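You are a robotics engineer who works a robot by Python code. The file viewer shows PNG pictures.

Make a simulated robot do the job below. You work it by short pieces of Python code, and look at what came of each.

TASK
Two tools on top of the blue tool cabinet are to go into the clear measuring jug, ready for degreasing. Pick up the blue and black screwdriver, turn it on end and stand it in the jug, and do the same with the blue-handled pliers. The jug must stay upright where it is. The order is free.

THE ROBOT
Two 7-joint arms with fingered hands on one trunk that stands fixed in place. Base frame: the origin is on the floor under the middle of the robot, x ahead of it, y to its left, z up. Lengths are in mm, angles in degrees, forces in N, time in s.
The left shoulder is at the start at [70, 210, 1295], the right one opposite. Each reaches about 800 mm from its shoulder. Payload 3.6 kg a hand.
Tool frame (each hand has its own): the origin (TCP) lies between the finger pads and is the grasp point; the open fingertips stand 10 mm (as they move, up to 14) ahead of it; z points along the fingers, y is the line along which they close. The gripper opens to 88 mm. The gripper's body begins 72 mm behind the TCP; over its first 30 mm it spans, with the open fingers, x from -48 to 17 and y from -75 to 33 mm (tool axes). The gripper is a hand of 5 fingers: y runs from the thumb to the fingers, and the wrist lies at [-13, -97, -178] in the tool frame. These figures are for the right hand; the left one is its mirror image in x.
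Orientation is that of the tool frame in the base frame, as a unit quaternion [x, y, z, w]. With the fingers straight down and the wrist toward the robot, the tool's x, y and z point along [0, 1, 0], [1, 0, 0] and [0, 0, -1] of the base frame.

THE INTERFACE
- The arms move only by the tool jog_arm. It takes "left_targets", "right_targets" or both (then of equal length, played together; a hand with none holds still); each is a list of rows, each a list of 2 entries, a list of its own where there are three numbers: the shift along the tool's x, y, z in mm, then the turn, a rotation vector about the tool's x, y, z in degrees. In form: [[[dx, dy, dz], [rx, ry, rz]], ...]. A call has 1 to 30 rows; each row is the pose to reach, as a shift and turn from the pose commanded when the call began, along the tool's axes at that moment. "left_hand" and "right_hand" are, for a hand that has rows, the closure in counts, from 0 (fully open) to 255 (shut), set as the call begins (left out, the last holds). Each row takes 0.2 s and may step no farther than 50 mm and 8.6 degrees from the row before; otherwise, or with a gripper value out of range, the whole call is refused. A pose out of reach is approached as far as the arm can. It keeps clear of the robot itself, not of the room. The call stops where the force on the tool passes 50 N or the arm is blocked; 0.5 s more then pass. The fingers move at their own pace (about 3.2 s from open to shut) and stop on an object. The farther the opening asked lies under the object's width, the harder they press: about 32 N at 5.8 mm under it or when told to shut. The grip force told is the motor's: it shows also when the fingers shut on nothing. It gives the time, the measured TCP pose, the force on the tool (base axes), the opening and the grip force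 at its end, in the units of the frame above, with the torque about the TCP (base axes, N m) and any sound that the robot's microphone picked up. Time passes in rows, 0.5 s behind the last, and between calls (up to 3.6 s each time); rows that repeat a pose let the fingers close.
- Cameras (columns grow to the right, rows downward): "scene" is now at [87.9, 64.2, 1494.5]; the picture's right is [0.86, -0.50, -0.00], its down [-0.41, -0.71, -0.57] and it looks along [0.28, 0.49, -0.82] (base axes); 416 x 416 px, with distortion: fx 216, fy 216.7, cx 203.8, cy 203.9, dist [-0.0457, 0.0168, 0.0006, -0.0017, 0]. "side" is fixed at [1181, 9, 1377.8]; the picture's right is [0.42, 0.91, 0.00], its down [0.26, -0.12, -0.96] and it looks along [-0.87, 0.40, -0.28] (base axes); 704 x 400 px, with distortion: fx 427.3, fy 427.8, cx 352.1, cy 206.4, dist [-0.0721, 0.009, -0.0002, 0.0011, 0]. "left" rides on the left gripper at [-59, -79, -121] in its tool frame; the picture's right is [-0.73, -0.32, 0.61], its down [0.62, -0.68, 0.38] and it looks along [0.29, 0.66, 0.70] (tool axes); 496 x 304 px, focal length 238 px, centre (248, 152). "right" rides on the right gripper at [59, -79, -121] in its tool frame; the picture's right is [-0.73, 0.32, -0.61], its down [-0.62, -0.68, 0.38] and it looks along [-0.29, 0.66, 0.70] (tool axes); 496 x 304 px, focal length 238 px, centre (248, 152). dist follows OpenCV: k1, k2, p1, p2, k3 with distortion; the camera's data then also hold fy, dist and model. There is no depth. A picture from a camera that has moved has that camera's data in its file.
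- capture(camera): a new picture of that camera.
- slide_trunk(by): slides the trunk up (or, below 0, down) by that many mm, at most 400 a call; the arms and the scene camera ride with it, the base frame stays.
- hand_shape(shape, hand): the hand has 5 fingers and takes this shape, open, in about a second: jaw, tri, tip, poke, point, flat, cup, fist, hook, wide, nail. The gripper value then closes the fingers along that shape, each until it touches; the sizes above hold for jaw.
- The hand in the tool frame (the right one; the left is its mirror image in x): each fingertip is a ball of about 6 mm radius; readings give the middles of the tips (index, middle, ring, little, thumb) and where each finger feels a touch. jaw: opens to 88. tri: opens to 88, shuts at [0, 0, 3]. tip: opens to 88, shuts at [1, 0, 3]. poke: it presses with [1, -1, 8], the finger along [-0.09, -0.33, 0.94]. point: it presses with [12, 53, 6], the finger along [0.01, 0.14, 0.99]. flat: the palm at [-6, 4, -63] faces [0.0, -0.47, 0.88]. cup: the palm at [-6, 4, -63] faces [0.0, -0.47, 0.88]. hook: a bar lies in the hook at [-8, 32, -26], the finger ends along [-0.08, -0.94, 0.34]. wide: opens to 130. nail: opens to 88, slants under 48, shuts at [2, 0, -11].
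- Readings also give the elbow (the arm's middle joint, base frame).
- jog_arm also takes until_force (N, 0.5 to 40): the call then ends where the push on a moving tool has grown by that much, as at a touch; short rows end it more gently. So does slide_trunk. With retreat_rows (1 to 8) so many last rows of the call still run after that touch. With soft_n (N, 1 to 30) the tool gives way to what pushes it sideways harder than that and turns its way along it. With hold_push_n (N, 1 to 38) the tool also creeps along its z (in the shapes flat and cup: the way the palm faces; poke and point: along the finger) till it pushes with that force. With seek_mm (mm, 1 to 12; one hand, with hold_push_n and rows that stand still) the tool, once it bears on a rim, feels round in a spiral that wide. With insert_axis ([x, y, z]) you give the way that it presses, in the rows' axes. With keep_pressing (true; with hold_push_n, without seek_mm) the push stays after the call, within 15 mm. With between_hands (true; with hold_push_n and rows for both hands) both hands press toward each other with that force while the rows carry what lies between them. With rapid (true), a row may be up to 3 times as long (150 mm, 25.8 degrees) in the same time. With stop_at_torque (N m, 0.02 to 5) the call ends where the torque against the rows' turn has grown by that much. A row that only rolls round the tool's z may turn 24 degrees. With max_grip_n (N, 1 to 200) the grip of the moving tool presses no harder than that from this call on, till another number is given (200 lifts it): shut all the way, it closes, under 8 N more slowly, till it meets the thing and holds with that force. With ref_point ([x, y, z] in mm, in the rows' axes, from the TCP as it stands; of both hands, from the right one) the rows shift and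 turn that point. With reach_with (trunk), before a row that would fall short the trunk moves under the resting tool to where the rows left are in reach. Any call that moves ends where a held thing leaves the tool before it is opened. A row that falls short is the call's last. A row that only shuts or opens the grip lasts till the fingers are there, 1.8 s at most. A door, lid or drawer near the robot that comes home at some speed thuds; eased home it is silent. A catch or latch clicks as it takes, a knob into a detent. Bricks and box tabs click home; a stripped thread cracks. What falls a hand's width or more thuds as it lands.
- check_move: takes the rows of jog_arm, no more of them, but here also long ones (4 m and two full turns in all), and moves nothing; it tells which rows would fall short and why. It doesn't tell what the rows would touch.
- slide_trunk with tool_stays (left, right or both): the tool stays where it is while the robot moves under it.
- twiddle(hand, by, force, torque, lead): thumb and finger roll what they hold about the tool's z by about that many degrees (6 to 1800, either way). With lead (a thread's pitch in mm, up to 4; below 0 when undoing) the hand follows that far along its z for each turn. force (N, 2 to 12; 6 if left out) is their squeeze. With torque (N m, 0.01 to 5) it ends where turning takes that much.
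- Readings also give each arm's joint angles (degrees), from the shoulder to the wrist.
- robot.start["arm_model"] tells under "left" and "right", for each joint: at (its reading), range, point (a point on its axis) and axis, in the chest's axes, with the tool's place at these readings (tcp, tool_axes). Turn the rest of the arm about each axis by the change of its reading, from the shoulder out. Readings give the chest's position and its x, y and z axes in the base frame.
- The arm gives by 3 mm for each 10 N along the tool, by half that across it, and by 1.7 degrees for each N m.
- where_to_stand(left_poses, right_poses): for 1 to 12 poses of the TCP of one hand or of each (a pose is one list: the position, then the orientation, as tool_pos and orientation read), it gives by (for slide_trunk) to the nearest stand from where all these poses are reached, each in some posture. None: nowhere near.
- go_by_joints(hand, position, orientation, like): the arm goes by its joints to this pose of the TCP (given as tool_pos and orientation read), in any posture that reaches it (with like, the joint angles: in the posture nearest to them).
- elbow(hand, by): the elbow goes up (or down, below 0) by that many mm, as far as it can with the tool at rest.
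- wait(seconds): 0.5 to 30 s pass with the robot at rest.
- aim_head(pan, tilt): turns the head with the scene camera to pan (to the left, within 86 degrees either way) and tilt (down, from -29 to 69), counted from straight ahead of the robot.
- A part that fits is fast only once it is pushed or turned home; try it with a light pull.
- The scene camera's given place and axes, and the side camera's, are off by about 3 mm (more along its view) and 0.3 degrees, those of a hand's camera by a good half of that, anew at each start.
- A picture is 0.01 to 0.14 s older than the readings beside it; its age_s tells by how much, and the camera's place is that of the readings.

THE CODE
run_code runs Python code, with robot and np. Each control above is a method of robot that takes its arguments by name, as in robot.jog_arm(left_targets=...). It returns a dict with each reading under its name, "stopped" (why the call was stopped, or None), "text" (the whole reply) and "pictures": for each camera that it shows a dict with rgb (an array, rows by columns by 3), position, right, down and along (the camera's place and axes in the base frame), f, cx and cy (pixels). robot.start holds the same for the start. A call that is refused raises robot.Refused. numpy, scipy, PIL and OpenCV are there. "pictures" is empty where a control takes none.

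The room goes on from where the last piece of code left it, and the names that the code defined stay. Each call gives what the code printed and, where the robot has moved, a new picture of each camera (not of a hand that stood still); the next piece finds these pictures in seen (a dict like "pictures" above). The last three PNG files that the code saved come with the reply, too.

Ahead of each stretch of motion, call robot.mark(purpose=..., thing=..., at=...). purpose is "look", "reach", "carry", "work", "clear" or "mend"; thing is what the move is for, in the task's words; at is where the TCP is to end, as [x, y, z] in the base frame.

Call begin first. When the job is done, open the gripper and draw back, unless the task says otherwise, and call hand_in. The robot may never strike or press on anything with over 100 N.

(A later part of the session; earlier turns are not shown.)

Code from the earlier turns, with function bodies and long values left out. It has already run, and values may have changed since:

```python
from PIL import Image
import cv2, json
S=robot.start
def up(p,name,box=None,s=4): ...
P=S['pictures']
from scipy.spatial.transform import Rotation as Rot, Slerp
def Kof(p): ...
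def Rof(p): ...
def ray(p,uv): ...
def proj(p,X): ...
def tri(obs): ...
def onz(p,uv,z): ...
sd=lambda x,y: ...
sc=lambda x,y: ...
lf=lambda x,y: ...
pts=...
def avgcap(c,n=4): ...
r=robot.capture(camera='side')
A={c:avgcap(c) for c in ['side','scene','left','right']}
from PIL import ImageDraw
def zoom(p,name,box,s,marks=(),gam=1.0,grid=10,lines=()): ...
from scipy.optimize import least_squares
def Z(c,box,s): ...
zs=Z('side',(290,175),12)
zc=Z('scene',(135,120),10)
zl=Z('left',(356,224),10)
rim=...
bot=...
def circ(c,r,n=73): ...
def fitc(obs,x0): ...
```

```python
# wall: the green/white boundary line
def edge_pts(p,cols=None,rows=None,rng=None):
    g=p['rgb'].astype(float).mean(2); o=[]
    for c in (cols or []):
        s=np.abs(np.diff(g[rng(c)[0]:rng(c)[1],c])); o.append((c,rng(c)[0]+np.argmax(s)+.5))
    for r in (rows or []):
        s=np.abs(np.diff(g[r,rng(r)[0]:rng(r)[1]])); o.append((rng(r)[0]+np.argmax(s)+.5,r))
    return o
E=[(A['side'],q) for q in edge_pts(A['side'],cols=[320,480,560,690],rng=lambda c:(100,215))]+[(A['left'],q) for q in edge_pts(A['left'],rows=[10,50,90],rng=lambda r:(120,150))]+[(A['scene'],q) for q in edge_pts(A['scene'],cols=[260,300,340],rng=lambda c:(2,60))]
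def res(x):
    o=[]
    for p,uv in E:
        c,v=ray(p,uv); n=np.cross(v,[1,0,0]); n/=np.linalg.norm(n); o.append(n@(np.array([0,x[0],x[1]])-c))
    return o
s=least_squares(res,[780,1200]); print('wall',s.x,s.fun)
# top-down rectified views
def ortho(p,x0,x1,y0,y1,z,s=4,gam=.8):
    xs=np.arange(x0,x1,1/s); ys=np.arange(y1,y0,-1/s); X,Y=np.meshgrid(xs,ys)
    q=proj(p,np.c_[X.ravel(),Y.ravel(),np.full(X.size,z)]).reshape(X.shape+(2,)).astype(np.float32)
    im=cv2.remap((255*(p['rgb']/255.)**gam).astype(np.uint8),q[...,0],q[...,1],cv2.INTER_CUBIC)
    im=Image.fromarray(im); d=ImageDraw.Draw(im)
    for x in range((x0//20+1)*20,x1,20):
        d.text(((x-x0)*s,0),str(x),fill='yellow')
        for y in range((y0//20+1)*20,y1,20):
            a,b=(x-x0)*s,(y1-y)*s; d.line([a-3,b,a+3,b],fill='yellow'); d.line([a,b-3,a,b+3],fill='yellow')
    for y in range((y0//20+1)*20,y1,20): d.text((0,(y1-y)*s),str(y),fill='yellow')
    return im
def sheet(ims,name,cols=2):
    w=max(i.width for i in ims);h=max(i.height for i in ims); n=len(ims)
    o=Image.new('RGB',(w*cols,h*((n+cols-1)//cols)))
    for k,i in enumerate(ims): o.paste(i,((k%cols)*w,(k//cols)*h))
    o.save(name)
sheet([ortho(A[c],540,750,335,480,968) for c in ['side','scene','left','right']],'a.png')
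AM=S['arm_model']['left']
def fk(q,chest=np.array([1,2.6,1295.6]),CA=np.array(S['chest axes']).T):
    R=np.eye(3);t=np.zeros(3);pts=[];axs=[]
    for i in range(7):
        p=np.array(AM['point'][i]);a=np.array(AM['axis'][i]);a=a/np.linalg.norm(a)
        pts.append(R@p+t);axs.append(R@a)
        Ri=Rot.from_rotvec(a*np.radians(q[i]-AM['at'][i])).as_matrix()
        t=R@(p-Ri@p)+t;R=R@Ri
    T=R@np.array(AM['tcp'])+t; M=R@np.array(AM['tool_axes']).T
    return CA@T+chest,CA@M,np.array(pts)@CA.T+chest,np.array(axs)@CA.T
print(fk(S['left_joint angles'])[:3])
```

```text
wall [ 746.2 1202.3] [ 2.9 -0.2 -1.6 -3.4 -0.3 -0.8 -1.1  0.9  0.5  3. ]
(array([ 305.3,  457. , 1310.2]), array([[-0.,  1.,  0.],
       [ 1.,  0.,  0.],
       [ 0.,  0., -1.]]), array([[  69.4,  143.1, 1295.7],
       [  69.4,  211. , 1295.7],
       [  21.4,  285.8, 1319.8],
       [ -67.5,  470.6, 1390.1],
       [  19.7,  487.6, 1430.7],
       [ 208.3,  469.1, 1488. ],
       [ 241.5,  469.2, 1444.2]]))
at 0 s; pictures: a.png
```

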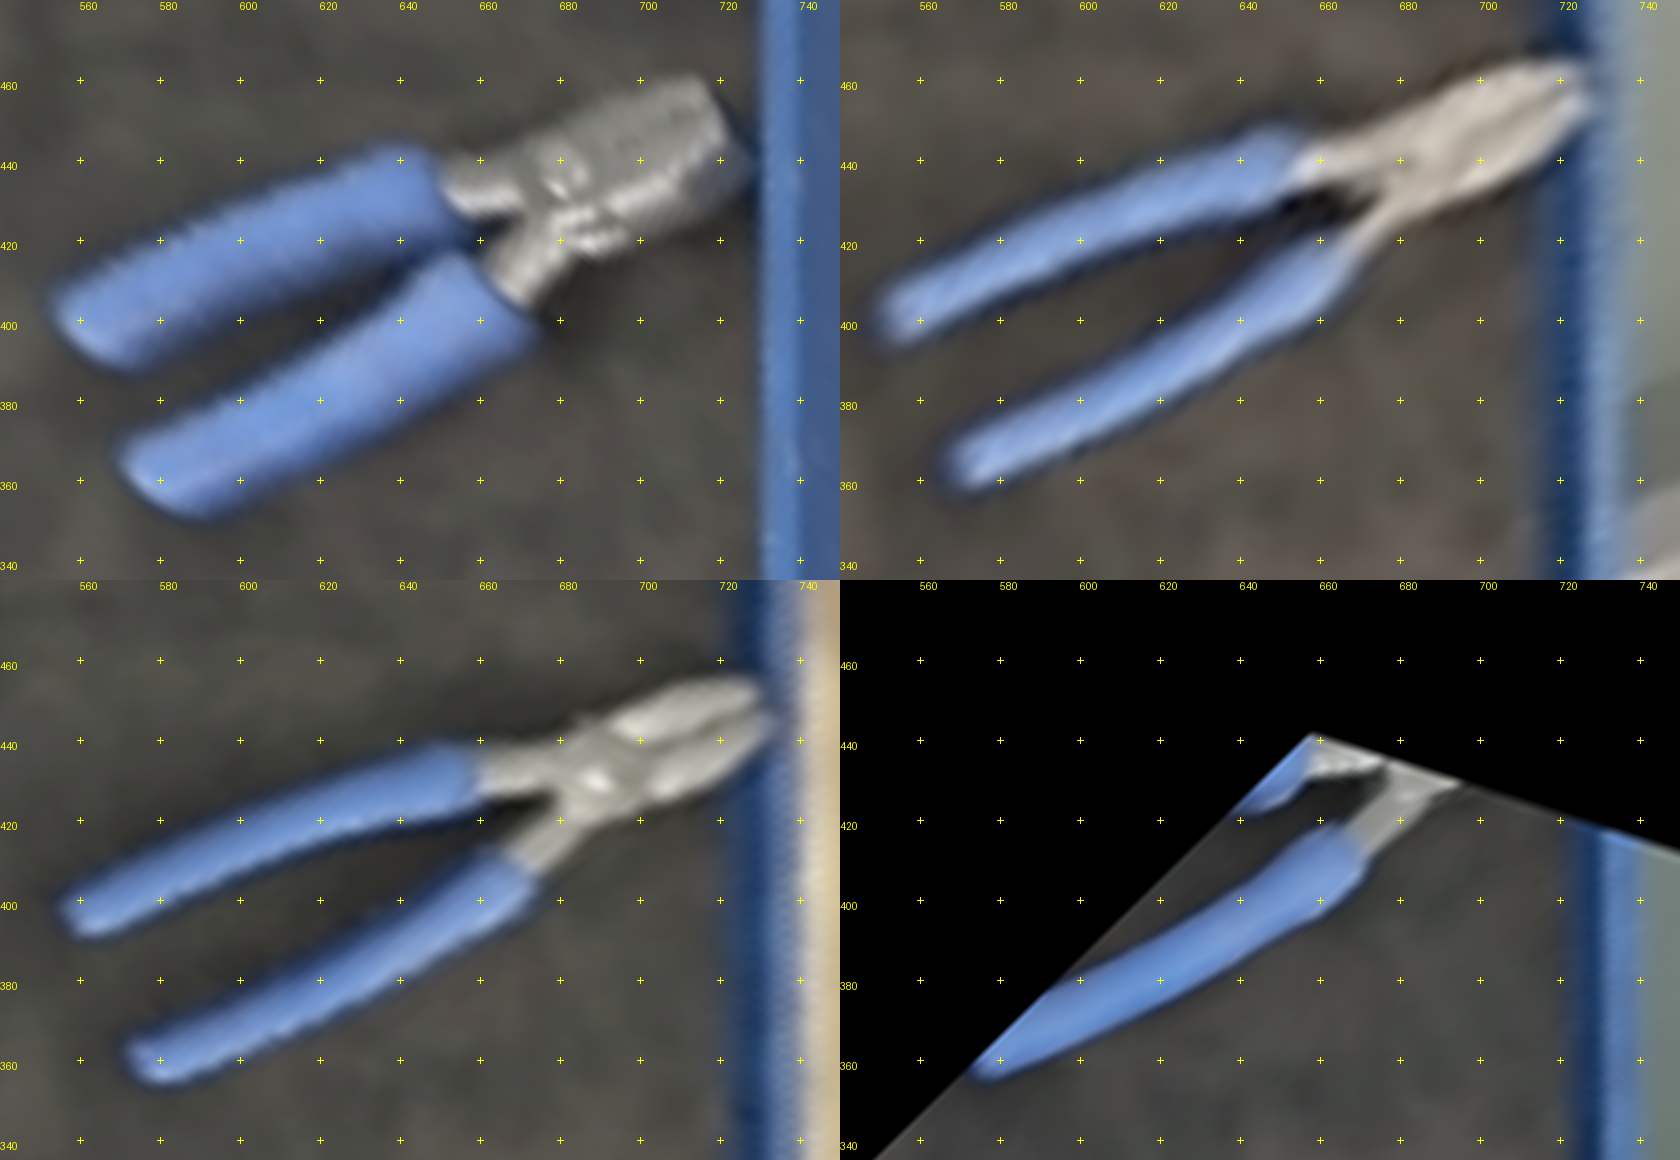

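```python
UP=np.array([0,0,1.])
def hd(psi): return np.array([np.cos(np.radians(psi)),np.sin(np.radians(psi)),0])
def ori(psi,th):
    # psi: heading of the side toward which the index edge (-x) faces; th: lean of the fingers toward it
    a=hd(psi); y=np.cross(UP,a); z=-UP*np.cos(np.radians(th))+a*np.sin(np.radians(th))
    return np.array([np.cross(y,z),y,z]).T
cur={'p':np.array(S['left_tool_pos'],float),'R':Rot.from_quat(S['left_orientation']).as_matrix()}
def torows(poses,c=None):
    c=c or cur
    return [[(c['R'].T@(np.array(p)-c['p'])).round(2).tolist(),np.degrees(Rot.from_matrix(c['R'].T@R).as_rotvec()).round(2).tolist()] for p,R in poses]
lo,hi=np.array(AM['range']).T
def ik(p,R,q0,chest=np.array([1,2.6,1295.6]),w=.02):
    def res(q):
        T,M,_,_=fk(q,chest); return np.r_[T-p,np.degrees(Rot.from_matrix(M@R.T).as_rotvec())*3,(q-q0)*w]
    s=least_squares(res,np.clip(q0,lo+.1,hi-.1),bounds=(lo,hi)); return s.x,np.linalg.norm(s.fun[:6])
def lin(way,n=6):
    o=[]
    for a,b in zip(way[:-1],way[1:]):
        for t in np.linspace(0,1,n+1)[1:]: o.append(np.array(a)*(1-t)+np.array(b)*t)
    return o
def W2P(ws): return [(np.array(w[:3],float),ori(w[3],w[4])) for w in ws]
start=[307.4,458.2,1308,-90,0]
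print(ori(-90,0))
for psiJ in [25,-20,-60,-90,-120]:
    way=[start,[580,385,1080,24,10],[592,391,970,24,10],[570,385,1100,24,0],[400,400,1270,(24+psiJ)/2,-50],[208,417,1290,psiJ,-75],[208+15*hd(psiJ)[0],417+15*hd(psiJ)[1],1105,psiJ,-60]]
    q=np.array(S['left_joint angles'],float); print('psiJ',psiJ)
    for k,w in enumerate(lin(way,4)):
        q,e=ik(w[:3],ori(*w[3:]),q)
        if k%4==3: print(w,q,round(e,1),'elbow',fk(q)[2][3],'wrist',fk(q)[2][5])
    r=robot.check_move(left_targets=torows(W2P(lin(way,4)))); print(r['text'])
print(r)
```

```text
[[-0.  1.  0.]
 [ 1.  0. -0.]
 [-0. -0. -1.]]
psiJ 25
[ 580.  385. 1080.   24.   10.] [-64.5 147.   34.4  76.3  94.  -81.  150.3] 9.6 elbow [ 320.2  364.3 1388.6] wrist [ 568.6  286.5 1254.8]
[592. 391. 970.  24.  10.] [-66.  147.   21.4  83.3  92.7 -57.8 158.5] 53.9 elbow [ 320.9  369.2 1378. ] wrist [ 529.1  315.6 1179.4]
[ 570.  385. 1100.   24.    0.] [-60.  147.   30.2  75.3 103.2 -81.  139.6] 22.6 elbow [ 311.9  365.8 1406.4] wrist [ 569.6  305.8 1281.4]
[ 400.   400.  1270.    24.5  -50. ] [-16.1 147.   -5.7 102.3 130.5 -81.   99.8] 123.5 elbow [ 168.1  380.5 1533.5] wrist [ 434.   386.5 1411.4]
[ 208.  417. 1290.   25.  -75.] [ -7.5 147.  -31.  123.3 125.1 -81.   82.9] 159.1 elbow [ 126.6  390.7 1539.6] wrist [ 322.8  428.8 1325.8]
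[ 221.6  423.3 1105.    25.   -60. ] [-38.6 147.  -17.5 114.7 128.9 -81.  103. ] 22.6 elbow [ 248.6  385.4 1475.9] wrist [ 376.8  403.3 1213.4]
left hand would fall short: row 4, 5, 6, 7, 8, 9, 10, 11, 12, 13, 14, 15, 16, 17, 18, 19, 20, 21, 22, 23, 24 (row 4: joint 2, 6 at its end (1 is at the shoulder); short by 19.0 mm and 6.0 degrees; another posture of the arm reaches the last pose; with reach_with the robot looks for a place from which the rows are in reach)
left fingertips at the last pose, as now bent (base frame): [[201.0, 467.0, 1101.0], [193.0, 464.0, 1112.0], [189.0, 462.0, 1126.0], [197.0, 464.0, 1145.0], [241.0, 376.0, 1105.0]]
psiJ -20
[ 580.  385. 1080.   24.   10.] [-64.5 147.   34.4  76.3  94.  -81.  150.3] 9.6 elbow [ 320.2  364.3 1388.6] wrist [ 568.6  286.5 1254.8]
[592. 391. 970.  24.  10.] [-66.  147.   21.4  83.3  92.7 -57.8 158.5] 53.9 elbow [ 320.9  369.2 1378. ] wrist [ 529.1  315.6 1179.4]
[ 570.  385. 1100.   24.    0.] [-60.  147.   30.2  75.3 103.2 -81.  139.6] 22.6 elbow [ 311.9  365.8 1406.4] wrist [ 569.6  305.8 1281.4]
[ 400.  400. 1270.    2.  -50.] [-15.2 147.   -0.4 106.7 115.3 -81.   86.6] 105.8 elbow [ 164.9  378.3 1536.4] wrist [ 429.7  349.5 1415.1]
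[ 208.  417. 1290.  -20.  -75.] [ 11.  147.  -20.9 140.6  92.8 -81.   64.4] 133.3 elbow [  48.3  386.8 1548. ] wrist [ 279.   336.4 1375.2]
[ 222.1  411.9 1105.   -20.   -60. ] [-34.5 147.   -6.1 137.5  94.  -81.  109.5] 27.3 elbow [ 238.2  380.7 1489.9] wrist [ 317.2  293.9 1221.8]
left hand would fall short: row 4, 5, 6, 7, 8, 9, 10, 11, 12, 13, 14, 15, 16, 17, 18, 19, 20, 21, 22, 23, 24 (row 4: joint 2, 6 at its end (1 is at the shoulder); short by 19.0 mm and 6.0 degrees; the last pose is in reach with the trunk moved by -250.0 mm; with reach_with the robot looks for a place from which the rows are in reach)
left fingertips at the last pose, as now bent (base frame): [[239.0, 456.0, 1101.0], [232.0, 460.0, 1112.0], [227.0, 461.0, 1126.0], [234.0, 457.0, 1145.0], [203.0, 364.0, 1105.0]]
psiJ -60
[ 580.  385. 1080.   24.   10.] [-64.5 147.   34.4  76.3  94.  -81.  150.3] 9.6 elbow [ 320.2  364.3 1388.6] wrist [ 568.6  286.5 1254.8]
[592. 391. 970.  24.  10.] [-66.  147.   21.4  83.3  92.7 -57.8 158.5] 53.9 elbow [ 320.9  369.2 1378. ] wrist [ 529.1  315.6 1179.4]
[ 570.  385. 1100.   24.    0.] [-60.  147.   30.2  75.3 103.2 -81.  139.6] 22.6 elbow [ 311.9  365.8 1406.4] wrist [ 569.6  305.8 1281.4]
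[ 400.  400. 1270.  -18.  -50.] [-13.6 147.    3.7 112.1 103.6 -81.   77.1] 82.0 elbow [ 158.6  376.5 1540. ] wrist [ 416.9  316.4 1416.1]
[ 208.  417. 1290.  -60.  -75.] [ 25.7 147.  -14.3 144.   85.8 -81.   37.2] 96.3 elbow [ -15.2  384.1 1536.3] wrist [ 245.7  305.6 1429.5]
[ 215.5  404.  1105.   -60.   -60. ] [-36.5 147.   -3.5 144.   72.6 -81.   99. ] 66.0 elbow [ 245.4  379.6 1484.4] wrist [ 288.6  270.6 1216.2]
left hand would fall short: row 4, 5, 6, 7, 8, 9, 10, 11, 12, 13, 14, 15, 16, 17, 18, 19, 20, 21, 22, 23, 24 (row 4: joint 2, 6 at its end (1 is at the shoulder); short by 19.0 mm and 6.0 degrees; no clear posture reaches the last pose from here; with reach_with the robot looks for a place from which the rows are in reach)
left fingertips at the last pose, as now bent (base frame): [[257.0, 426.0, 1101.0], [254.0, 434.0, 1112.0], [252.0, 438.0, 1126.0], [254.0, 430.0, 1145.0], [171.0, 378.0, 1105.0]]
psiJ -90
[ 580.  385. 1080.   24.   10.] [-64.5 147.   34.4  76.3  94.  -81.  150.3] 9.6 elbow [ 320.2  364.3 1388.6] wrist [ 568.6  286.5 1254.8]
[592. 391. 970.  24.  10.] [-66.  147.   21.4  83.3  92.7 -57.8 158.5] 53.9 elbow [ 320.9  369.2 1378. ] wrist [ 529.1  315.6 1179.4]
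[ 570.  385. 1100.   24.    0.] [-60.  147.   30.2  75.3 103.2 -81.  139.6] 22.6 elbow [ 311.9  365.8 1406.4] wrist [ 569.6  305.8 1281.4]
[ 400.  400. 1270.  -33.  -50.] [-12.3 147.    6.3 116.9  95.9 -81.   71.4] 60.3 elbow [ 153.1  375.4 1542.7] wrist [ 402.7  292.8 1414.1]
[ 208.  417. 1290.  -90.  -75.] [ 45.2 147.  -14.  144.   94.5 -75.9   7.6] 107.4 elbow [ -90.5  384.  1494.5] wrist [ 190.8  304.4 1481.3]
[ 208.  402. 1105.  -90.  -60.] [-42.4 147.   -2.9 144.   57.3 -81.   89.8] 120.2 elbow [ 263.9  379.3 1465.6] wrist [ 280.4  268.5 1195.2]
left hand would fall short: row 4, 5, 6, 7, 8, 9, 10, 11, 12, 13, 14, 15, 16, 17, 18, 19, 20, 21, 22, 23, 24 (row 4: joint 2, 6 at its end (1 is at the shoulder); short by 19.0 mm and 6.0 degrees; no clear posture reaches the last pose from here; with reach_with the robot looks for a place from which the rows are in reach)
left fingertips at the last pose, as now bent (base frame): [[256.0, 400.0, 1101.0], [257.0, 408.0, 1112.0], [257.0, 412.0, 1126.0], [255.0, 405.0, 1145.0], [157.0, 401.0, 1105.0]]
psiJ -120
[ 580.  385. 1080.   24.   10.] [-64.5 147.   34.4  76.3  94.  -81.  150.3] 9.6 elbow [ 320.2  364.3 1388.6] wrist [ 568.6  286.5 1254.8]
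[592. 391. 970.  24.  10.] [-66.  147.   21.4  83.3  92.7 -57.8 158.5] 53.9 elbow [ 320.9  369.2 1378. ] wrist [ 529.1  315.6 1179.4]
[ 570.  385. 1100.   24.    0.] [-60.  147.   30.2  75.3 103.2 -81.  139.6] 22.6 elbow [ 311.9  365.8 1406.4] wrist [ 569.6  305.8 1281.4]
[ 400.  400. 1270.  -48.  -50.] [-11.1 147.    8.5 122.1  88.7 -81.   67. ] 36.3 elbow [ 147.7  374.5 1545. ] wrist [ 385.2  271.2 1408.8]
[ 208.  417. 1290. -120.  -75.] [134.5 147.  -61.1 144.  110.1 -80.3 -70.9] 75.7 elbow [-114.   399.5 1135. ] wrist [  16.8  423.5 1395.7]
[ 200.5  404.  1105.  -120.   -60. ] [  60.5  147.  -134.1  144.    68.5   40.7  -78.9] 61.6 elbow [-154.7  395.7 1399.1] wrist [   4.5  393.9 1153.5]
left hand would fall short: row 4, 5, 6, 7, 8, 9, 10, 11, 12, 13, 14, 15, 16, 17, 18, 19, 20, 21, 22, 23, 24 (row 4: joint 2, 6 at its end (1 is at the shoulder); short by 19.0 mm and 6.0 degrees; the last pose is in reach with the trunk moved by -300.0 mm; with reach_with the robot looks for a place from which the rows are in reach)
left fingertips at the last pose, as now bent (base frame): [[242.0, 377.0, 1101.0], [247.0, 384.0, 1112.0], [249.0, 388.0, 1126.0], [243.0, 382.0, 1145.0], [157.0, 428.0, 1105.0]]
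{'stopped': None, 'text': 'left hand would fall short: row 4, 5, 6, 7, 8, 9, 10, 11, 12, 13, 14, 15, 16, 17, 18, 19, 20, 21, 22, 23, 24 (row 4: joint 2, 6 at its end (1 is at the shoulder); short by 19.0 mm and 6.0 degrees; the last pose is in reach with the trunk moved by -300.0 mm; with reach_with the robot looks for a place from which the rows are in reach)\nleft fingertips at the last pose, as now bent (base frame): [[242.0, 377.0, 1101.0], [247.0, 384.0, 1112.0], [249.0, 388.0, 1126.0], [243.0, 382.0, 1145.0], [157.0, 428.0, 1105.0]]', 'left hand would fall short': 'row 4, 5, 6, 7, 8, 9, 10, 11, 12, 13, 14, 15, 16, 17, 18, 19, 20, 21, 22, 23, 24 (row 4: joint 2, 6 at its end (1 is at the shoulder); short by 19.0 mm and 6.0 degrees; the last pose is in reach with the trunk moved by -300.0 mm; with reach_with the robot looks for a place from which the rows are in reach)', 'left fingertips at the last pose, as now bent (base frame)': [[242.0, 377.0, 1101.0], [247.0, 384.0, 1112.0], [249.0, 388.0, 1126.0], [243.0, 382.0, 1145.0], [157.0, 428.0, 1105.0]], 'pictures': {}}
at 0 s; pictures: scene, side
```

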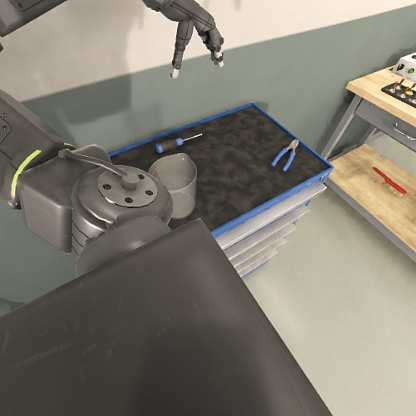

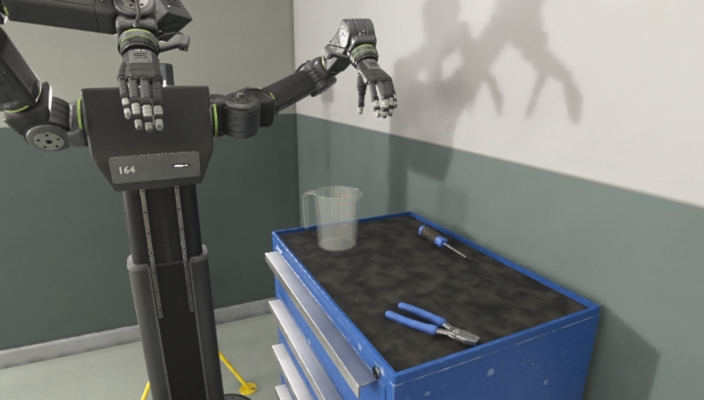

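```python
PT=np.array(AM['point']); AX=np.array(AM['axis']); AX=AX/np.linalg.norm(AX,axis=1)[:,None]; Q0=np.array(AM['at']); M0=np.array(AM['tool_axes']).T
SH=PT[1]; WR=PT[5]; wt=M0.T@(WR-np.array(AM['tcp'])); print(wt)
def rv(a,t): return Rot.from_rotvec(np.outer(np.atleast_1d(t),a)).as_matrix()
_q4=np.linspace(2,144,600); _w=np.einsum('nij,j->ni',rv(AX[3],np.radians(_q4-Q0[3])),WR-PT[3])+PT[3]-SH; _d=np.linalg.norm(_w,axis=1)
print(_d[[0,-1]],_d.max(),_q4[_d.argmax()]); i0=_d.argmax()
def ang(a,u,v):
    u=u-np.outer(u@a,a); v=v-np.outer(v@a,a); return np.arctan2(np.cross(u,v)@a,(u*v).sum(1))
def dec3(R,a,b,c):
    n=len(R); t=R@c; ab=a@b
    al=(t@a-ab*(c@b))/(1-ab*ab); be=((c@b)-ab*(t@a))/(1-ab*ab); cr=np.cross(a,b)
    g=np.sqrt(np.maximum(0,(1-al**2-be**2-2*al*be*ab)/(cr@cr))); out=[]
    for sg in (1,-1):
        m=np.outer(al,a)+np.outer(be,b)+sg*np.outer(g,cr)
        t2=ang(b,np.tile(c,(n,1)),m); t1=ang(a,m,t)
        R3=np.transpose(rv(a,t1)@rv(b,t2),(0,2,1))@R
        t3=ang(c,np.tile(b,(n,1)),R3@b); out.append(np.degrees(np.c_[t1,t2,t3]))
    return out
wrap=lambda q:(q+180)%360-180
CH=np.array([1,2.6,1295.6])
def allik(p,R,dz=0,n=120):
    ch=CH+[0,0,dz]; w=np.array(p)+R@wt-ch-SH; d=np.linalg.norm(w)
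    if d>_d.max() or d<_d[-1]: return None
    q4=np.interp(-d,-_d[i0:],_q4[i0:]); R4=rv(AX[3],np.radians(q4-Q0[3]))[0]; w0=R4@(WR-PT[3])+PT[3]-SH
    def fr(u,e):
        u=u/np.linalg.norm(u); e=e-u*(u@e); e/=np.linalg.norm(e); return np.array([u,e,np.cross(u,e)]).T
    Ra=fr(w,UP.copy())@fr(w0,PT[3]-SH).T
    sw=np.linspace(-180,180,n,endpoint=False); Rs=rv(w/d,np.radians(sw))@Ra
    Rw=np.transpose(Rs@R4,(0,2,1))@(R@M0.T)
    el=Rs@(PT[3]-SH)+SH+ch; o=[]
    for s_ in dec3(Rs,*AX[:3]):
        for w_ in dec3(Rw,*AX[4:]):
            q=wrap(np.c_[s_,np.full(n,q4-Q0[3]),w_]+Q0); o.append(q)
    q=np.array(o); mg=np.minimum(q-lo,hi-q).min(2)
    return sw,q,mg,el
def summ(p,R,dz=0):
    r=allik(p,R,dz)
    if r is None: return 'out'
    sw,q,mg,el=r; s=''
    for b in range(4):
        ok=mg[b]>2
        if ok.any():
            k=mg[b].argmax(); idx=np.where(ok)[0]; segs=np.split(idx,np.where(np.diff(idx)>1)[0]+1)
            s+=f"\n     b{b} sw {[(int(sw[g[0]]),int(sw[g[-1]])) for g in segs]} best {mg[b,k]:.0f} {q[b,k].round().astype(int)} el {el[k].round().astype(int)}"
    return s or 'none'
print('start',summ(start[:3],ori(-90,0)))
for dz in (100,0,-100,-200):
    print('==dz',dz)
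    print('pl -',summ([592,391,970],ori(24,10),dz))
    print('pl +',summ([592,391,970],ori(204,-10),dz))
    print('sd -',summ([265,660,978],ori(2,25),dz))
for dz in (100,0,-100):
  for psi in range(-180,180,30):
    a=summ([208,417,1270],ori(psi,-70),dz); b=summ([208,417,1105],ori(psi,-60),dz)
    if a in('out','none') or b in ('out','none'): print(dz,psi,a[:4].strip(),b[:4].strip()); continue
    print(dz,psi,'top',a,'\n   bottom',b)
```

```text
[  12.6  -96.8 -177.9]
[599.  240.6] 600.927347782537 11.008347245409015
start 
     b0 sw [(18, 36)] best 11 [ 159   -8  102  120 -115  -70 -103] el [ 187  195 1581]
     b1 sw [(18, 36)] best 11 [159  -8 102 120  65  70  77] el [ 187  195 1581]
     b2 sw [(-102, -63)] best 16 [ 56 131 -37 120 121 -63   2] el [ -74  454 1420]
     b3 sw [(-63, -63)] best 2 [ 42 145 -39 120 -41  49 168] el [ -74  402 1491]
==dz 100
pl - 
     b0 sw [(-66, -36), (57, 147)] best 14 [  73   -9  118   37 -150  -55  115] el [ 358  189 1291]
     b1 sw [(-66, -36), (39, 147)] best 16 [ 76  -7 130  37  16  53 -61] el [ 363  197 1302]
pl + 
     b0 sw [(-177, -57), (45, 93)] best 28 [  60   43  -85   34  134  -53 -103] el [ 284  397 1277]
     b1 sw [(-177, -30), (45, 93)] best 32 [  69   41 -114   34  -18   49   69] el [ 297  394 1297]
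sd - 
     b0 sw [(-180, -72), (-21, -15), (45, 177)] best 31 [-34  32  41  94  17 -50  80] el [ -53  391 1178]
     b2 sw [(-114, -105), (-45, -42), (-21, 3)] best 17 [ -45  103  -35   94   -7  -36 -155] el [ 124  514 1417]
==dz 0
pl - 
     b0 sw [(-45, -42), (54, 123)] best 7 [  90  -16  127   59 -157  -51  107] el [ 371  151 1281]
     b1 sw [(-45, -42), (39, 123)] best 10 [ 94 -13 135  59  12  49 -67] el [ 374  163 1295]
pl + 
     b0 sw [(-135, -54), (36, 57)] best 30 [  77   55 -100   56  134  -51  -89] el [ 262  447 1248]
     b1 sw [(-135, -45), (36, 57)] best 33 [  84   54 -113   56  -35   48   87] el [ 269  444 1265]
sd - 
     b0 sw [(-180, -93), (-12, 153), (174, 177)] best 25 [ 93  26 122 107 -29 -56 -65] el [ 335  368 1293]
     b1 sw [(-147, -93), (12, 114)] best 13 [ 99  30 125 107 151  52 107] el [ 322  385 1322]
     b2 sw [(-120, -36), (-18, 33)] best 32 [  71  115 -112  107   24  -40  139] el [ -34  500 1322]
     b3 sw [(-120, -45), (12, 33)] best 13 [ 113  129 -128  107 -151   52  -75] el [ -84  464 1210]
==dz -100
pl - 
     b0 sw [(54, 63)] best 4 [ 103  -19  126   67 -157  -55   99] el [ 364  133 1245]
     b1 sw [(39, 63)] best 8 [108 -15 137  67   9  53 -73] el [ 363  152 1268]
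pl + 
     b0 sw [(-120, -54), (30, 45)] best 26 [  99   59 -116   65  138  -55  -82] el [ 251  460 1213]
     b1 sw [(-120, -54), (30, 45)] best 26 [  99   59 -116   65  -42   55   98] el [ 251  460 1213]
     b2 sw [(-24, -18)] best 4 [ -60  143    4   65 -157  -50 -116] el [ 296  394 1297]
     b3 sw [(-42, -18)] best 6 [-60 140   9  65  15  49  68] el [ 290  405 1291]
sd - 
     b0 sw [(-123, -105), (-3, 102)] best 29 [141  34 114 115 -39 -33 -95] el [ 232  402 1375]
     b1 sw [(-123, -105), (3, 102)] best 29 [117  25 111 115 135  49 111] el [ 311  365 1309]
     b2 sw [(-123, -27), (-15, 18)] best 22 [ 62 125 -90 115  45 -44 121] el [ -65  479 1268]
     b3 sw [(-123, -24), (3, 18)] best 22 [  62  125  -90  115 -135   44  -59] el [ -65  479 1268]
==dz -200
pl - 
     b0 sw [(57, 60)] best 3 [ 113  -20  124   67 -159  -63   94] el [ 349  131 1197]
     b1 sw [(36, 60)] best 8 [119 -14 139  67   4  61 -77] el [ 343  154 1225]
pl + 
     b0 sw [(-108, -60), (24, 30)] best 18 [ 116   57 -125   65  141  -63  -77] el [ 244  456 1164]
     b1 sw [(-108, -60), (24, 30)] best 18 [ 116   57 -125   65  -39   63  103] el [ 244  456 1164]
     b2 sw [(-72, -54)] best 10 [-56 127  38  65 154 -59 -83] el [ 247  445 1190]
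     b3 sw [(-72, -24)] best 15 [-51 132  24  65 -12  57  90] el [ 254  429 1212]
sd - 
     b0 sw [(3, 90)] best 29 [140  19 102 115 -67 -37 -61] el [ 256  336 1307]
     b1 sw [(3, 90)] best 29 [140  19 102 115 113  37 119] el [ 256  336 1307]
     b2 sw [(-105, -27)] best 18 [ 77 129 -78 115  61 -62  98] el [ -96  467 1141]
     b3 sw [(-105, -27)] best 18 [  77  129  -78  115 -119   62  -82] el [ -96  467 1141]
100 -180 top 
     b0 sw [(-114, -114)] best 3 [ -63   19   82  129  139  -78 -145] el [-177  340 1264]
     b1 sw [(-114, -114)] best 3 [-63  19  82 129 -41  78  35] el [-177  340 1264]
     b2 sw [(-21, -9)] best 4 [  13  143  -98  129 -140  -77  118] el [  12  418 1617]
     b3 sw [(-21, -9)] best 4 [ 13 143 -98 129  40  77 -62] el [  12  418 1617] 
   bottom 
     b0 sw [(-108, -102), (9, 18)] best 8 [ 160   65  101  118 -123  -73  100] el [ 111  501 1493]
     b1 sw [(-108, -102), (9, 18)] best 8 [160  65 101 118  57  73 -80] el [ 111  501 1493]
     b2 sw [(-60, -60), (-30, 18)] best 22 [  21  116 -105  118 -139  -59  113] el [  23  499 1495]
     b3 sw [(-72, 18)] best 26 [  46  121 -119  118   26   51  -54] el [ -37  488 1480]
100 -150 out 
100 -120 out out
100 -90 out out
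100 -60 out out
100 -30 none none
100 0 top 
     b0 sw [(39, 42)] best 3 [128 -18 144 126 151 -58  62] el [ 318  132 1561]
     b1 sw [(39, 42)] best 3 [ 128  -18  144  126  -29   58 -118] el [ 318  132 1561] 
   bottom 
     b1 sw [(48, 51)] best 3 [ 101  -18  144  117  -11   39 -110] el [ 366  133 1430]
100 30 top 
     b1 sw [(39, 81)] best 5 [ 109  -14  120  110    0   76 -141] el [ 361  159 1481] 
   bottom 
     b0 sw [(63, 93)] best 9 [  87  -14  123  103 -154  -66   45] el [ 372  162 1364]
     b1 sw [(39, 93)] best 15 [  94   -8  132  103   14   63 -125] el [ 377  189 1400]
     b2 sw [(-9, -9)] best 2 [-62 144  -8 103 133 -79 108] el [ 301  395 1485]
     b3 sw [(-9, -9)] best 2 [-62 144  -8 103 -47  79 -72] el [ 301  395 1485]
100 60 none 
100 90 none none
100 120 none none
100 150 none 
0 -180 top 
     b0 sw [(-123, -123)] best 2 [ -63   28  101  130  148  -79 -128] el [-161  381 1183]
     b1 sw [(-123, -123)] best 2 [-63  28 101 130 -32  79  52] el [-161  381 1183] 
   bottom 
     b0 sw [(-111, -111)] best 2 [ -62   20   74  128  129  -79 -143] el [-173  343 1159]
     b1 sw [(-111, -111)] best 2 [-62  20  74 128 -51  79  37] el [-173  343 1159]
     b2 sw [(-33, 9)] best 12 [   9  135  -95  128 -139  -67  119] el [  36  449 1489]
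     b3 sw [(-57, 9)] best 12 [  9 135 -95 128  41  67 -61] el [  36  449 1489]
0 -150 out out
0 -120 out out
0 -90 out out
0 -60 out out
0 -30 out none
0 0 top 
     b0 sw [(33, 36)] best 4 [147 -18 143 126 142 -70  54] el [ 252  131 1531]
     b1 sw [(33, 36)] best 4 [ 147  -18  143  126  -38   70 -126] el [ 252  131 1531] 
   bottom 
     b0 sw [(42, 45)] best 3 [121 -18 144 127 158 -44  68] el [ 337  131 1427]
     b1 sw [(42, 45)] best 3 [ 121  -18  144  127  -22   44 -112] el [ 337  131 1427]
0 30 none 
0 60 none none
0 90 none none
0 120 none none
0 150 none 
-100 -180  none
-100 -150  out
-100 -120 out out
-100 -90 out out
-100 -60 out out
-100 -30  out
-100 0 top 
     b0 sw [(132, 135)] best 4 [  70  -18   37  119 -141  -77  -49] el [ 357  132 1119]
     b1 sw [(132, 135)] best 4 [ 70 -18  37 119  39  77 131] el [ 357  132 1119] 
   bottom 
     b0 sw [(33, 36)] best 4 [140 -19 143 130 149 -56  62] el [ 275  127 1410]
     b1 sw [(33, 36)] best 4 [ 140  -19  143  130  -31   56 -118] el [ 275  127 1410]
-100 30 none 
-100 60 none none
-100 90 none none
-100 120 none none
-100 150 none none
at 0 s; pictures: none, as the robot has not moved
```

```python
def best(p,R,dz=0,br=(0,1,2,3)):
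    r=allik(p,R,dz,72)
    return -99 if r is None else r[2][list(br)].max()
ths=[-75,-60,-45,-30,-15,0,15,30,45,60,75]
for dz in (100,0,-100):
    print('dz',dz,'   cols th',ths,' (b0/b2) bottom | top')
    for psi in range(-180,180,15):
        s=f'{psi:5d} '
        for z in (1110,1270):
            for th in ths:
                r=allik([208,417,z],ori(psi,th),dz,72)
                if r is None: s+='   .  '
                else:
                    f=lambda v:(f'{v:2.0f}' if v>0 else ' -')
                    s+=' '+f(r[2][:2].max())+'/'+f(r[2][2:].max())
            s+=' |'
        print(s)
```

```text
6/ 8  -/ 5  -/ 3  -/ -  -/ - |  -/ -  -/ -  -/ -  7/ - 18/ - 10/ -  3/ -   .     .     .     .   |
   90   -/ -  -/ -  7/ 9 15/17 21/19 15/18  9/13  2/11  -/ 4  -/ -  -/ - |  -/ -  -/ -  -/ -  2/ - 12/ - 15/ 0  9/ 0  3/ -  -/ -  -/ -  -/ - |
  105   -/ -  -/ -  7/ 8 14/17 18/21 19/20 13/18  7/12  2/ 7  -/ -  -/ - |  -/ -  -/ -  -/ -  -/ -  8/ - 16/ - 14/ -  7/ -  2/ -  -/ -  -/ - |
  120   -/ -  -/ - 10/10 15/19 18/22 19/21 16/18 11/13  7/ 8  5/ -  4/ - |  -/ -  -/ -  -/ -  -/ -  5/ 1 11/ 0 15/ - 12/ -  7/ -  5/ -  2/ - |
  135   -/ -  3/ 4 13/14 18/23 17/23 18/23 17/19 16/15 12/ 9 11/ -  5/ - |  -/ -  -/ -  -/ -  0/ 1  5/ 2  8/ 2 10/ 1 10/ -  8/ -  5/ -  1/ - |
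  150   -/ 2  6/12 14/21 21/26 19/26 17/25 17/21 13/16 10/ 9  4/ -  -/ - |  -/ -  -/ -  -/ 4  2/ 5  6/ 4  7/ 3  6/ 1  4/ -  -/ -  -/ -  -/ - |
  165   0/13  7/22 15/27 21/25 22/25 18/27 14/23 12/16  5/ 8  -/ -  -/ - |  -/ 6  -/ 4  -/ 6  3/ 7  6/ 8  7/ 5  5/ 3  0/ -  -/ -  -/ -  -/ - |
dz 0    cols th [-75, -60, -45, -30, -15, 0, 15, 30, 45, 60, 75]  (b0/b2) bottom | top
 -180   4/14  3/11  6/ 5 12/ 7 15/14 15/16 15/13  8/ 7  -/ -  -/ -  -/ - |  3/ -  -/ -  -/ 2  -/ 2  -/ -  -/ -  -/ -  -/ -  -/ -  -/ -  -/ - |
 -165  10/11  7/ 8  7/ 2  9/ 2 13/10 16/16 14/16  9/ 9  -/ -  -/ -  -/ - |  5/ -  4/ -  -/ 2  -/ 3  -/ 2  -/ -  -/ -  -/ -  -/ -  -/ -  -/ - |
 -150   2/ 2   .     .    3/ -  8/ 5 15/14 14/18 10/13  1/ 1  -/ -  -/ - |   .     .    2/ 2  -/ 4  -/ 4  -/ 3  -/ -  -/ -  -/ -  -/ -  -/ - |
 -135    .     .     .     .    3/ 1 11/ 9 15/17 11/17  4/ 6  -/ -  -/ - |   .     .     .    2/ 3  1/ 5  -/ 5  -/ 3  -/ -  -/ -  -/ -  -/ - |
 -120    .     .     .     .     .    7/ 4 14/11 11/18  5/13  -/ 1  -/ - |   .     .     .     .    4/ 5  2/ 6  -/ 6  -/ 3  -/ -  -/ -  -/ - |
 -105    .     .     .     .     .    2/ 1 11/ 6 11/12  7/19  0/ 9  -/ - |   .     .     .     .    2/ 2  4/ 5  -/ 6  -/ 6  -/ 4  -/ -  -/ - |
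  -90    .     .     .     .     .     .    6/ 1 11/ 6  8/13  1/19  -/10 |   .     .     .     .     .    6/ 6  3/ 5  -/ 6  -/ 6  -/ 6  -/ 4 |
  -75    .     .     .     .     .     .     .    8/ 1  8/ 9  5/17  6/18 |   .     .     .     .     .    2/ 2  7/ 4  1/ 4  -/ 4  1/ 3  5/ - |
  -60    .     .     .     .     .     .     .    1/ -  9/ 7 11/15 11/17 |   .     .     .     .     .     .    3/ 3  4/ 3  1/ -  5/ -  9/ - |
  -45    .     .     .     .     .     .     .     .    1/ 1  8/ 8 14/14 |   .     .     .     .     .     .     .    0/ 0  2/ -  4/ -  6/ - |
  -30   -/ -   .     .     .     .     .     .     .     .     .    5/ 5 |  0/ -   .     .     .     .     .     .     .     .     .     .   |
  -15   -/ -  -/ -  0/ 1   .     .     .     .     .     .     .     .   |  1/ -  -/ -  -/ -  -/ -   .     .     .     .     .     .     .   |
    0   4/ -  2/ -  4/ -  1/ 1   .     .     .     .     .     .     .   |  4/ -  3/ -  3/ -  -/ -  -/ -   .     .     .     .     .     .   |
   15   9/ -  9/ -  8/ 0  7/ 3   .     .     .     .     .     .     .   |  3/ -  7/ -  7/ -  4/ -  -/ -  -/ -   .     .     .     .     .   |
   30   4/ - 14/ - 12/ - 11/ 4  4/ 4   .     .     .     .     .     .   |  -/ -  2/ -  7/ -  9/ -  2/ -  -/ -   .     .     .     .     .   |
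   45   -/ -  5/ - 17/ - 16/ 3  9/ 6   .     .     .     .     .     .   |  -/ -  -/ -  -/ -  6/ -  6/ -  -/ -   .     .     .     .     .   |
   60   -/ -  -/ -  9/ - 19/ 4 14/ 6  4/ 4   .     .     .     .     .   |  -/ -  -/ -  -/ -  -/ -  8/ -  2/ -  -/ -   .     .     .     .   |
   75   -/ -  -/ -  3/ - 15/ 4 18/ 5  9/ 6  2/ 2   .     .     .    -/ - |  -/ -  -/ -  -/ -  -/ -  1/ -  6/ -  0/ -  -/ -   .     .     .   |
   90   -/ -  -/ -  -/ - 11/ 5 20/ 7 14/ 8  8/ 6  4/ 4  -/ 0  -/ -  -/ - |  -/ -  -/ -  -/ -  -/ -  -/ -  4/ -  5/ -  2/ -  -/ -  -/ -   .   |
  105   -/ -  -/ -  -/ -  8/ 6 17/ 8 18/ 9 13/ 8  8/ 4  2/ 2  -/ -  -/ - |  -/ -  -/ -  -/ -  -/ -  -/ -  -/ -  4/ -  7/ -  3/ -  -/ -  -/ - |
  120   -/ -  -/ -  -/ -  8/ 7 15/ 9 19/ 9 17/ 7 12/ 5  6/ 1  4/ -  3/ - |  -/ -  -/ -  -/ -  -/ -  -/ -  -/ -  -/ -  1/ -  3/ -  2/ -  1/ - |
  135   -/ -  -/ -  3/ 4  9/10 14/11 17/11 16/ 7 15/ 4 13/ 0  9/ -  4/ - |  -/ -  -/ -  -/ -  -/ -  -/ -  -/ -  -/ -  -/ -  -/ -  -/ -  -/ - |
  150   -/ -  -/ 5  4/11  9/13 14/13 17/12 15/ 9 11/ 6  7/ 0  1/ -  -/ - |  -/ -  -/ -  -/ -  -/ -  -/ -  -/ -  -/ -  -/ -  -/ -  -/ -  -/ - |
  165   -/10  -/13  6/10 10/13 13/15 16/14 14/11  9/ 6  2/ 0  -/ -  -/ - |  -/ -  -/ -  -/ -  -/ -  -/ -  -/ -  -/ -  -/ -  -/ -  -/ -  -/ - |
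dz -100    cols th [-75, -60, -45, -30, -15, 0, 15, 30, 45, 60, 75]  (b0/b2) bottom | top
 -180   2/ -  -/ -  -/ 1  -/ 5  1/ 6  2/ 3  -/ -  -/ -  -/ -  -/ -  -/ - |  3/ 4  -/ 3  -/ -  -/ -  -/ -  -/ -  -/ -  -/ -  -/ -  -/ -  -/ - |
 -165   5/ -  5/ -  1/ -  1/ 3  2/ 6  3/ 7  0/ 2  -/ -  -/ -  -/ -  -/ - |  7/ 5  0/ 6  -/ 3  -/ -  -/ -  -/ -  -/ -  -/ -  -/ -  -/ -  -/ - |
 -150    .     .     .    5/ 1  5/ 6  3/ 8  2/ 6  -/ -  -/ -  -/ -  -/ - |  2/ 2  2/ 7  -/ 5  -/ 3  -/ -  -/ -  -/ -  -/ -  -/ -  -/ -  -/ - |
 -135    .     .     .     .    6/ 5  6/ 7  3/ 8  -/ 5  -/ -  -/ -  -/ - |   .    1/ 1  -/ 6  -/ 4  -/ 2  -/ -  -/ -  -/ -  -/ -  -/ -  -/ - |
 -120    .     .     .     .    1/ 1  8/ 7  4/ 9  1/ 9  -/ 2  -/ -  -/ - |   .     .    -/ 4  -/ 4  -/ 3  -/ -  -/ -  -/ -  -/ -  -/ -  -/ - |
 -105    .     .     .     .     .    5/ 5  6/ 7  2/ 9  -/ 9  -/ 2  -/ - |   .     .     .    -/ 4  0/ 2  -/ 3  -/ 1  -/ -  -/ -  -/ -  -/ - |
  -90    .     .     .     .     .    0/ 0  8/ 4  3/ 6  -/ 6  -/ 8  -/ 7 |   .     .     .    -/ 2  -/ 3  0/ 2  -/ 3  -/ 2  -/ 1  -/ 0  -/ - |
  -75    .     .     .     .     .     .    3/ 2  5/ 1  1/ -  2/ -  5/ 7 |   .     .     .    -/ -  -/ -  -/ 1  -/ 2  -/ 4  -/ 5  -/ 6  2/ 7 |
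  -60    .     .     .     .     .     .     .    2/ -  4/ -  8/ - 10/ 4 |   .     .    -/ -  -/ -  -/ -  -/ 0  2/ 2  -/ 3  -/ 5  1/ 5  7/ 6 |
  -45    .     .     .     .     .     .     .     .     .    3/ -  7/ 1 |   .    0/ -  -/ -  -/ -  -/ -  -/ -  -/ -  2/ 3  -/ 4  3/ 4 10/ 3 |
  -30   -/ -   .     .     .     .     .     .     .     .     .     .   |  4/ -  2/ -  -/ -  -/ -  -/ -  -/ -  -/ -  -/ 0  3/ 2  2/ 2  1/ 1 |
  -15   -/ -  -/ -  0/ -   .     .     .     .     .     .     .     .   |  5/ -  3/ -  1/ -  -/ -  -/ -  -/ -  -/ -  -/ -  -/ 0   .     .   |
    0   3/ -  4/ -  4/ -  3/ -   .     .     .     .     .     .     .   |  4/ -  3/ -  0/ -  -/ -  -/ -  -/ -  -/ -  -/ -   .     .     .   |
   15   7/ -  9/ -  8/ -  7/ -  1/ -   .     .     .     .     .     .   |  2/ -  0/ -  1/ -  -/ -  -/ -  -/ -  -/ -  -/ -   .     .     .   |
   30   0/ -  7/ - 12/ - 11/ -  7/ -   .     .     .     .     .     .   |  -/ -  -/ -  -/ -  -/ -  -/ -  -/ -  -/ -  -/ -   .     .     .   |
   45   -/ -  -/ -  6/ - 14/ - 11/ -  3/ -   .     .     .     .     .   |  -/ -  -/ -  -/ -  -/ -  -/ -  -/ -  -/ -  -/ -   .     .     .   |
   60   -/ -  -/ -  -/ -  8/ - 15/ -  8/ -   .     .     .     .     .   |  -/ -  -/ -  -/ -  -/ -  -/ -  -/ -  -/ -  -/ -  -/ -   .     .   |
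   75   -/ -  -/ -  -/ -  1/ - 11/ - 12/ -  5/ -   .     .     .     .   |  -/ -  -/ -  -/ -  -/ -  -/ -  -/ -  -/ -  -/ -  -/ -  1/ -   .   |
   90   -/ -  -/ -  -/ -  -/ -  5/ - 14/ - 10/ -  4/ -  -/ -   .    -/ - |  -/ -  -/ -  -/ -  -/ -  -/ -  -/ -  -/ -  -/ -  -/ -  -/ -  3/ - |
  105   -/ -  -/ -  -/ -  -/ -  1/ -  8/ - 14/ -  8/ -  2/ -  -/ -  -/ - |  -/ -  -/ -  -/ -  -/ -  -/ -  -/ -  -/ -  -/ -  -/ -  -/ -  1/ - |
  120   -/ -  -/ -  -/ -  -/ -  -/ -  4/ -  8/ - 11/ -  7/ -  3/ -  3/ - |  -/ -  -/ -  -/ -  -/ -  -/ -  -/ -  -/ -  -/ -  -/ -  -/ -  -/ - |
  135   -/ -  -/ -  -/ -  -/ -  -/ -  1/ -  3/ -  3/ -  3/ -  1/ -  -/ - |  -/ -  -/ -  -/ -  -/ -  -/ -  -/ -  -/ -  -/ -  -/ -  -/ -  -/ - |
  150   -/ -  -/ -  -/ -  -/ -  -/ -  0/ -  -/ -  -/ -  -/ -  -/ -  -/ - |  -/ -  -/ -  -/ -  -/ -  -/ -  -/ -  -/ -  -/ -  -/ -  -/ -  -/ - |
  165   -/ 2  -/ 1  -/ 3  -/ 3  1/ 2  0/ 0  -/ -  -/ -  -/ -  -/ -  -/ - |  -/ -  -/ -  -/ -  -/ -  -/ -  -/ -  -/ -  -/ -  -/ -  -/ -  -/ - |
at 0 s; pictures: none, as the robot has not moved
```

```python
def dp(poses,dz=0,qs=None,step=22,n=120,cap=25):
    prev=None;hist=[]
    for k,(p,R) in enumerate(poses):
        r=allik(p,R,dz,n)
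        if r is None: return None
        q=r[1].reshape(-1,7); mg=np.minimum(r[2].ravel(),cap); el=np.tile(r[3],(4,1))
        c=np.exp(-mg/3.)*20
        if prev is None:
            val=c if qs is None else c+np.where(np.abs(q-qs).max(1)<12,0,1e9); bk=None
        else:
            D=np.abs(q[:,None]-prev[None]); T=np.where(D.max(2)<step,(D**2).sum(2)/100,1e9)+val[None]
            bk=T.argmin(1); val=T.min(1)+c
        hist.append((q,mg,el,bk)); prev=q
    i=val.argmin(); v=val[i]; o=[]
    for q,mg,el,bk in hist[::-1]:
        o.append((q[i],mg[i],el[i])); i=bk[i] if bk is not None else 0
    return v,o[::-1]
def show(way,dz,qs=None,n=10,full=True):
    ws=[np.array(way[0],float)]+lin(way,n); r=dp(W2P(ws),dz,qs)
    if r is None: print(' out'); return
    v,o=r; print(' cost %.0f minmargin %.0f'%(v,min(x[1] for x in o)))
    if full and v<1e4:
        for k in range(0,len(ws),n): print('   ',ws[k].round().astype(int),o[k][0].round().astype(int),round(o[k][1]),o[k][2].round().astype(int))
    return o
J=np.array([208,417.])
for dz in (100,50,0):
  for psi in (15,25,170,185):
    print('pliers dz',dz,'psi',psi,end='')
    u=hd(psi)[:2]
    way=[[590,390,970,24,12],[570,385,1060,24,5],[420,410,1230,(24+psi)/2,-35 if psi<90 else -10],[*(J+25*u),1270,psi,-66],[*(J+15*u),1107,psi,-60]]
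    show(way,dz)
```

```text
pliers dz 100 psi 15 cost 50 minmargin 5
    [590 390 970  24  12] [ 78  -8 133  42  12  49 -58] 14 [ 365  188 1311]
    [ 570  385 1060   24    5] [ 94 -14 136  62  14  51 -71] 9 [ 373  159 1395]
    [ 420  410 1230   20  -35] [ 116  -12  135   82    4   76 -112] 5 [ 351  166 1512]
    [ 232  423 1270   15  -66] [ 123  -13  136  113  -17   69 -125] 10 [ 334  163 1546]
    [ 222  421 1107   15  -60] [  98  -12  138  107    2   53 -119] 9 [ 373  165 1420]
pliers dz 100 psi 25 cost 131 minmargin 1
    [590 390 970  24  12] [ 78  -8 133  42  12  49 -58] 14 [ 365  188 1311]
    [ 570  385 1060   24    5] [ 94 -14 136  62  14  51 -71] 9 [ 373  159 1395]
    [ 420  410 1230   24  -35] [ 118   -8  139   79    0   80 -106] 1 [ 351  188 1520]
    [ 231  428 1270   25  -66] [ 114  -13  125  108   -4   74 -135] 7 [ 354  163 1505]
    [ 222  423 1107   25  -60] [  96   -8  134  102    9   61 -123] 13 [ 376  187 1409]
pliers dz 100 psi 170 cost 2304 minmargin -9
    [590 390 970  24  12] [ 78  -8 133  42  12  49 -58] 14 [ 365  188 1311]
    [ 570  385 1060   24    5] [ 94 -14 136  62  14  51 -71] 9 [ 373  159 1395]
    [ 420  410 1230   97  -10] [130  14 153  78   5  89 -30] -8 [ 313  297 1565]
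    [ 183  421 1270  170  -66] [177  38  86 123  37  90 -68] -9 [  80  424 1619]
    [ 193  420 1107  170  -60] [159  65 102 113  47  75 -78] 6 [ 113  500 1493]
pliers dz 100 psi 185 cost 1919 minmargin -9
    [590 390 970  24  12] [ 78  -8 133  42  12  49 -58] 14 [ 365  188 1311]
    [ 570  385 1060   24    5] [ 94 -14 136  62  14  51 -71] 9 [ 373  159 1395]
    [ 420  410 1230  104  -10] [131  17 155  78   6  90 -23] -9 [ 307  312 1565]
    [ 183  415 1270  185  -66] [174  36  80 133  48  88 -74] -7 [  88  416 1626]
    [ 193  416 1107  185  -60] [163  65  95 121  60  74 -84] 7 [ 101  502 1492]
pliers dz 50 psi 15 cost 127 minmargin 1
    [590 390 970  24  12] [ 87 -12 136  54  10  46 -61] 11 [ 373  169 1310]
    [ 570  385 1060   24    5] [102 -14 138  67  10  52 -73] 9 [ 370  154 1386]
    [ 420  410 1230   20  -35] [ 123  -12  136   82   -1   80 -113] 1 [ 337  169 1494]
    [ 232  423 1270   15  -66] [ 130  -15  134  114  -20   73 -129] 8 [ 314  153 1524]
    [ 222  421 1107   15  -60] [ 107  -13  138  112   -4   55 -120] 9 [ 366  163 1416]
pliers dz 50 psi 25 cost 486 minmargin -3
    [590 390 970  24  12] [ 87 -12 136  54  10  46 -61] 11 [ 373  169 1310]
    [ 570  385 1060   24    5] [102 -14 138  67  10  52 -73] 9 [ 370  154 1386]
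    [ 420  410 1230   24  -35] [ 122  -10  135   79    0   84 -110] -3 [ 340  178 1490]
    [ 231  428 1270   25  -66] [ 115  -18  117  109   -3   77 -144] 4 [ 346  143 1463]
    [ 222  423 1107   25  -60] [ 105   -9  134  107    3   62 -123] 13 [ 371  183 1404]
pliers dz 50 psi 170 cost 14270 minmargin -14
pliers dz 50 psi 185 cost 10273 minmargin -15
pliers dz 0 psi 15 cost 516 minmargin -5
    [590 390 970  24  12] [ 96 -13 138  62   7  46 -63] 9 [ 373  160 1304]
    [ 570  385 1060   24    5] [108 -16 138  70  10  55 -76] 7 [ 362  148 1369]
    [ 420  410 1230   20  -35] [ 126  -13  131   80   -1   86 -118] -5 [ 327  162 1459]
    [ 232  423 1270   15  -66] [ 134  -18  129  113  -21   77 -136] 4 [ 298  137 1489]
    [ 222  421 1107   15  -60] [ 116  -13  137  116   -9   58 -120] 10 [ 351  160 1411]
pliers dz 0 psi 25 cost 2362 minmargin -9
    [590 390 970  24  12] [ 96 -13 138  62   7  46 -63] 9 [ 373  160 1304]
    [ 570  385 1060   24    5] [108 -16 138  70  10  55 -76] 7 [ 362  148 1369]
    [ 420  410 1230   24  -35] [ 125  -11  131   77    0   90 -115] -9 [ 331  172 1455]
    [ 231  428 1270   25  -66] [ 113  -21  105  108   -2   80 -155] 1 [ 345  127 1406]
    [ 222  423 1107   25  -60] [ 113  -10  133  111   -3   65 -124] 13 [ 359  180 1398]
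pliers dz 0 psi 170 cost 106362 minmargin -21
pliers dz 0 psi 185 cost 98312 minmargin -22
at 0 s; pictures: none, as the robot has not moved
```

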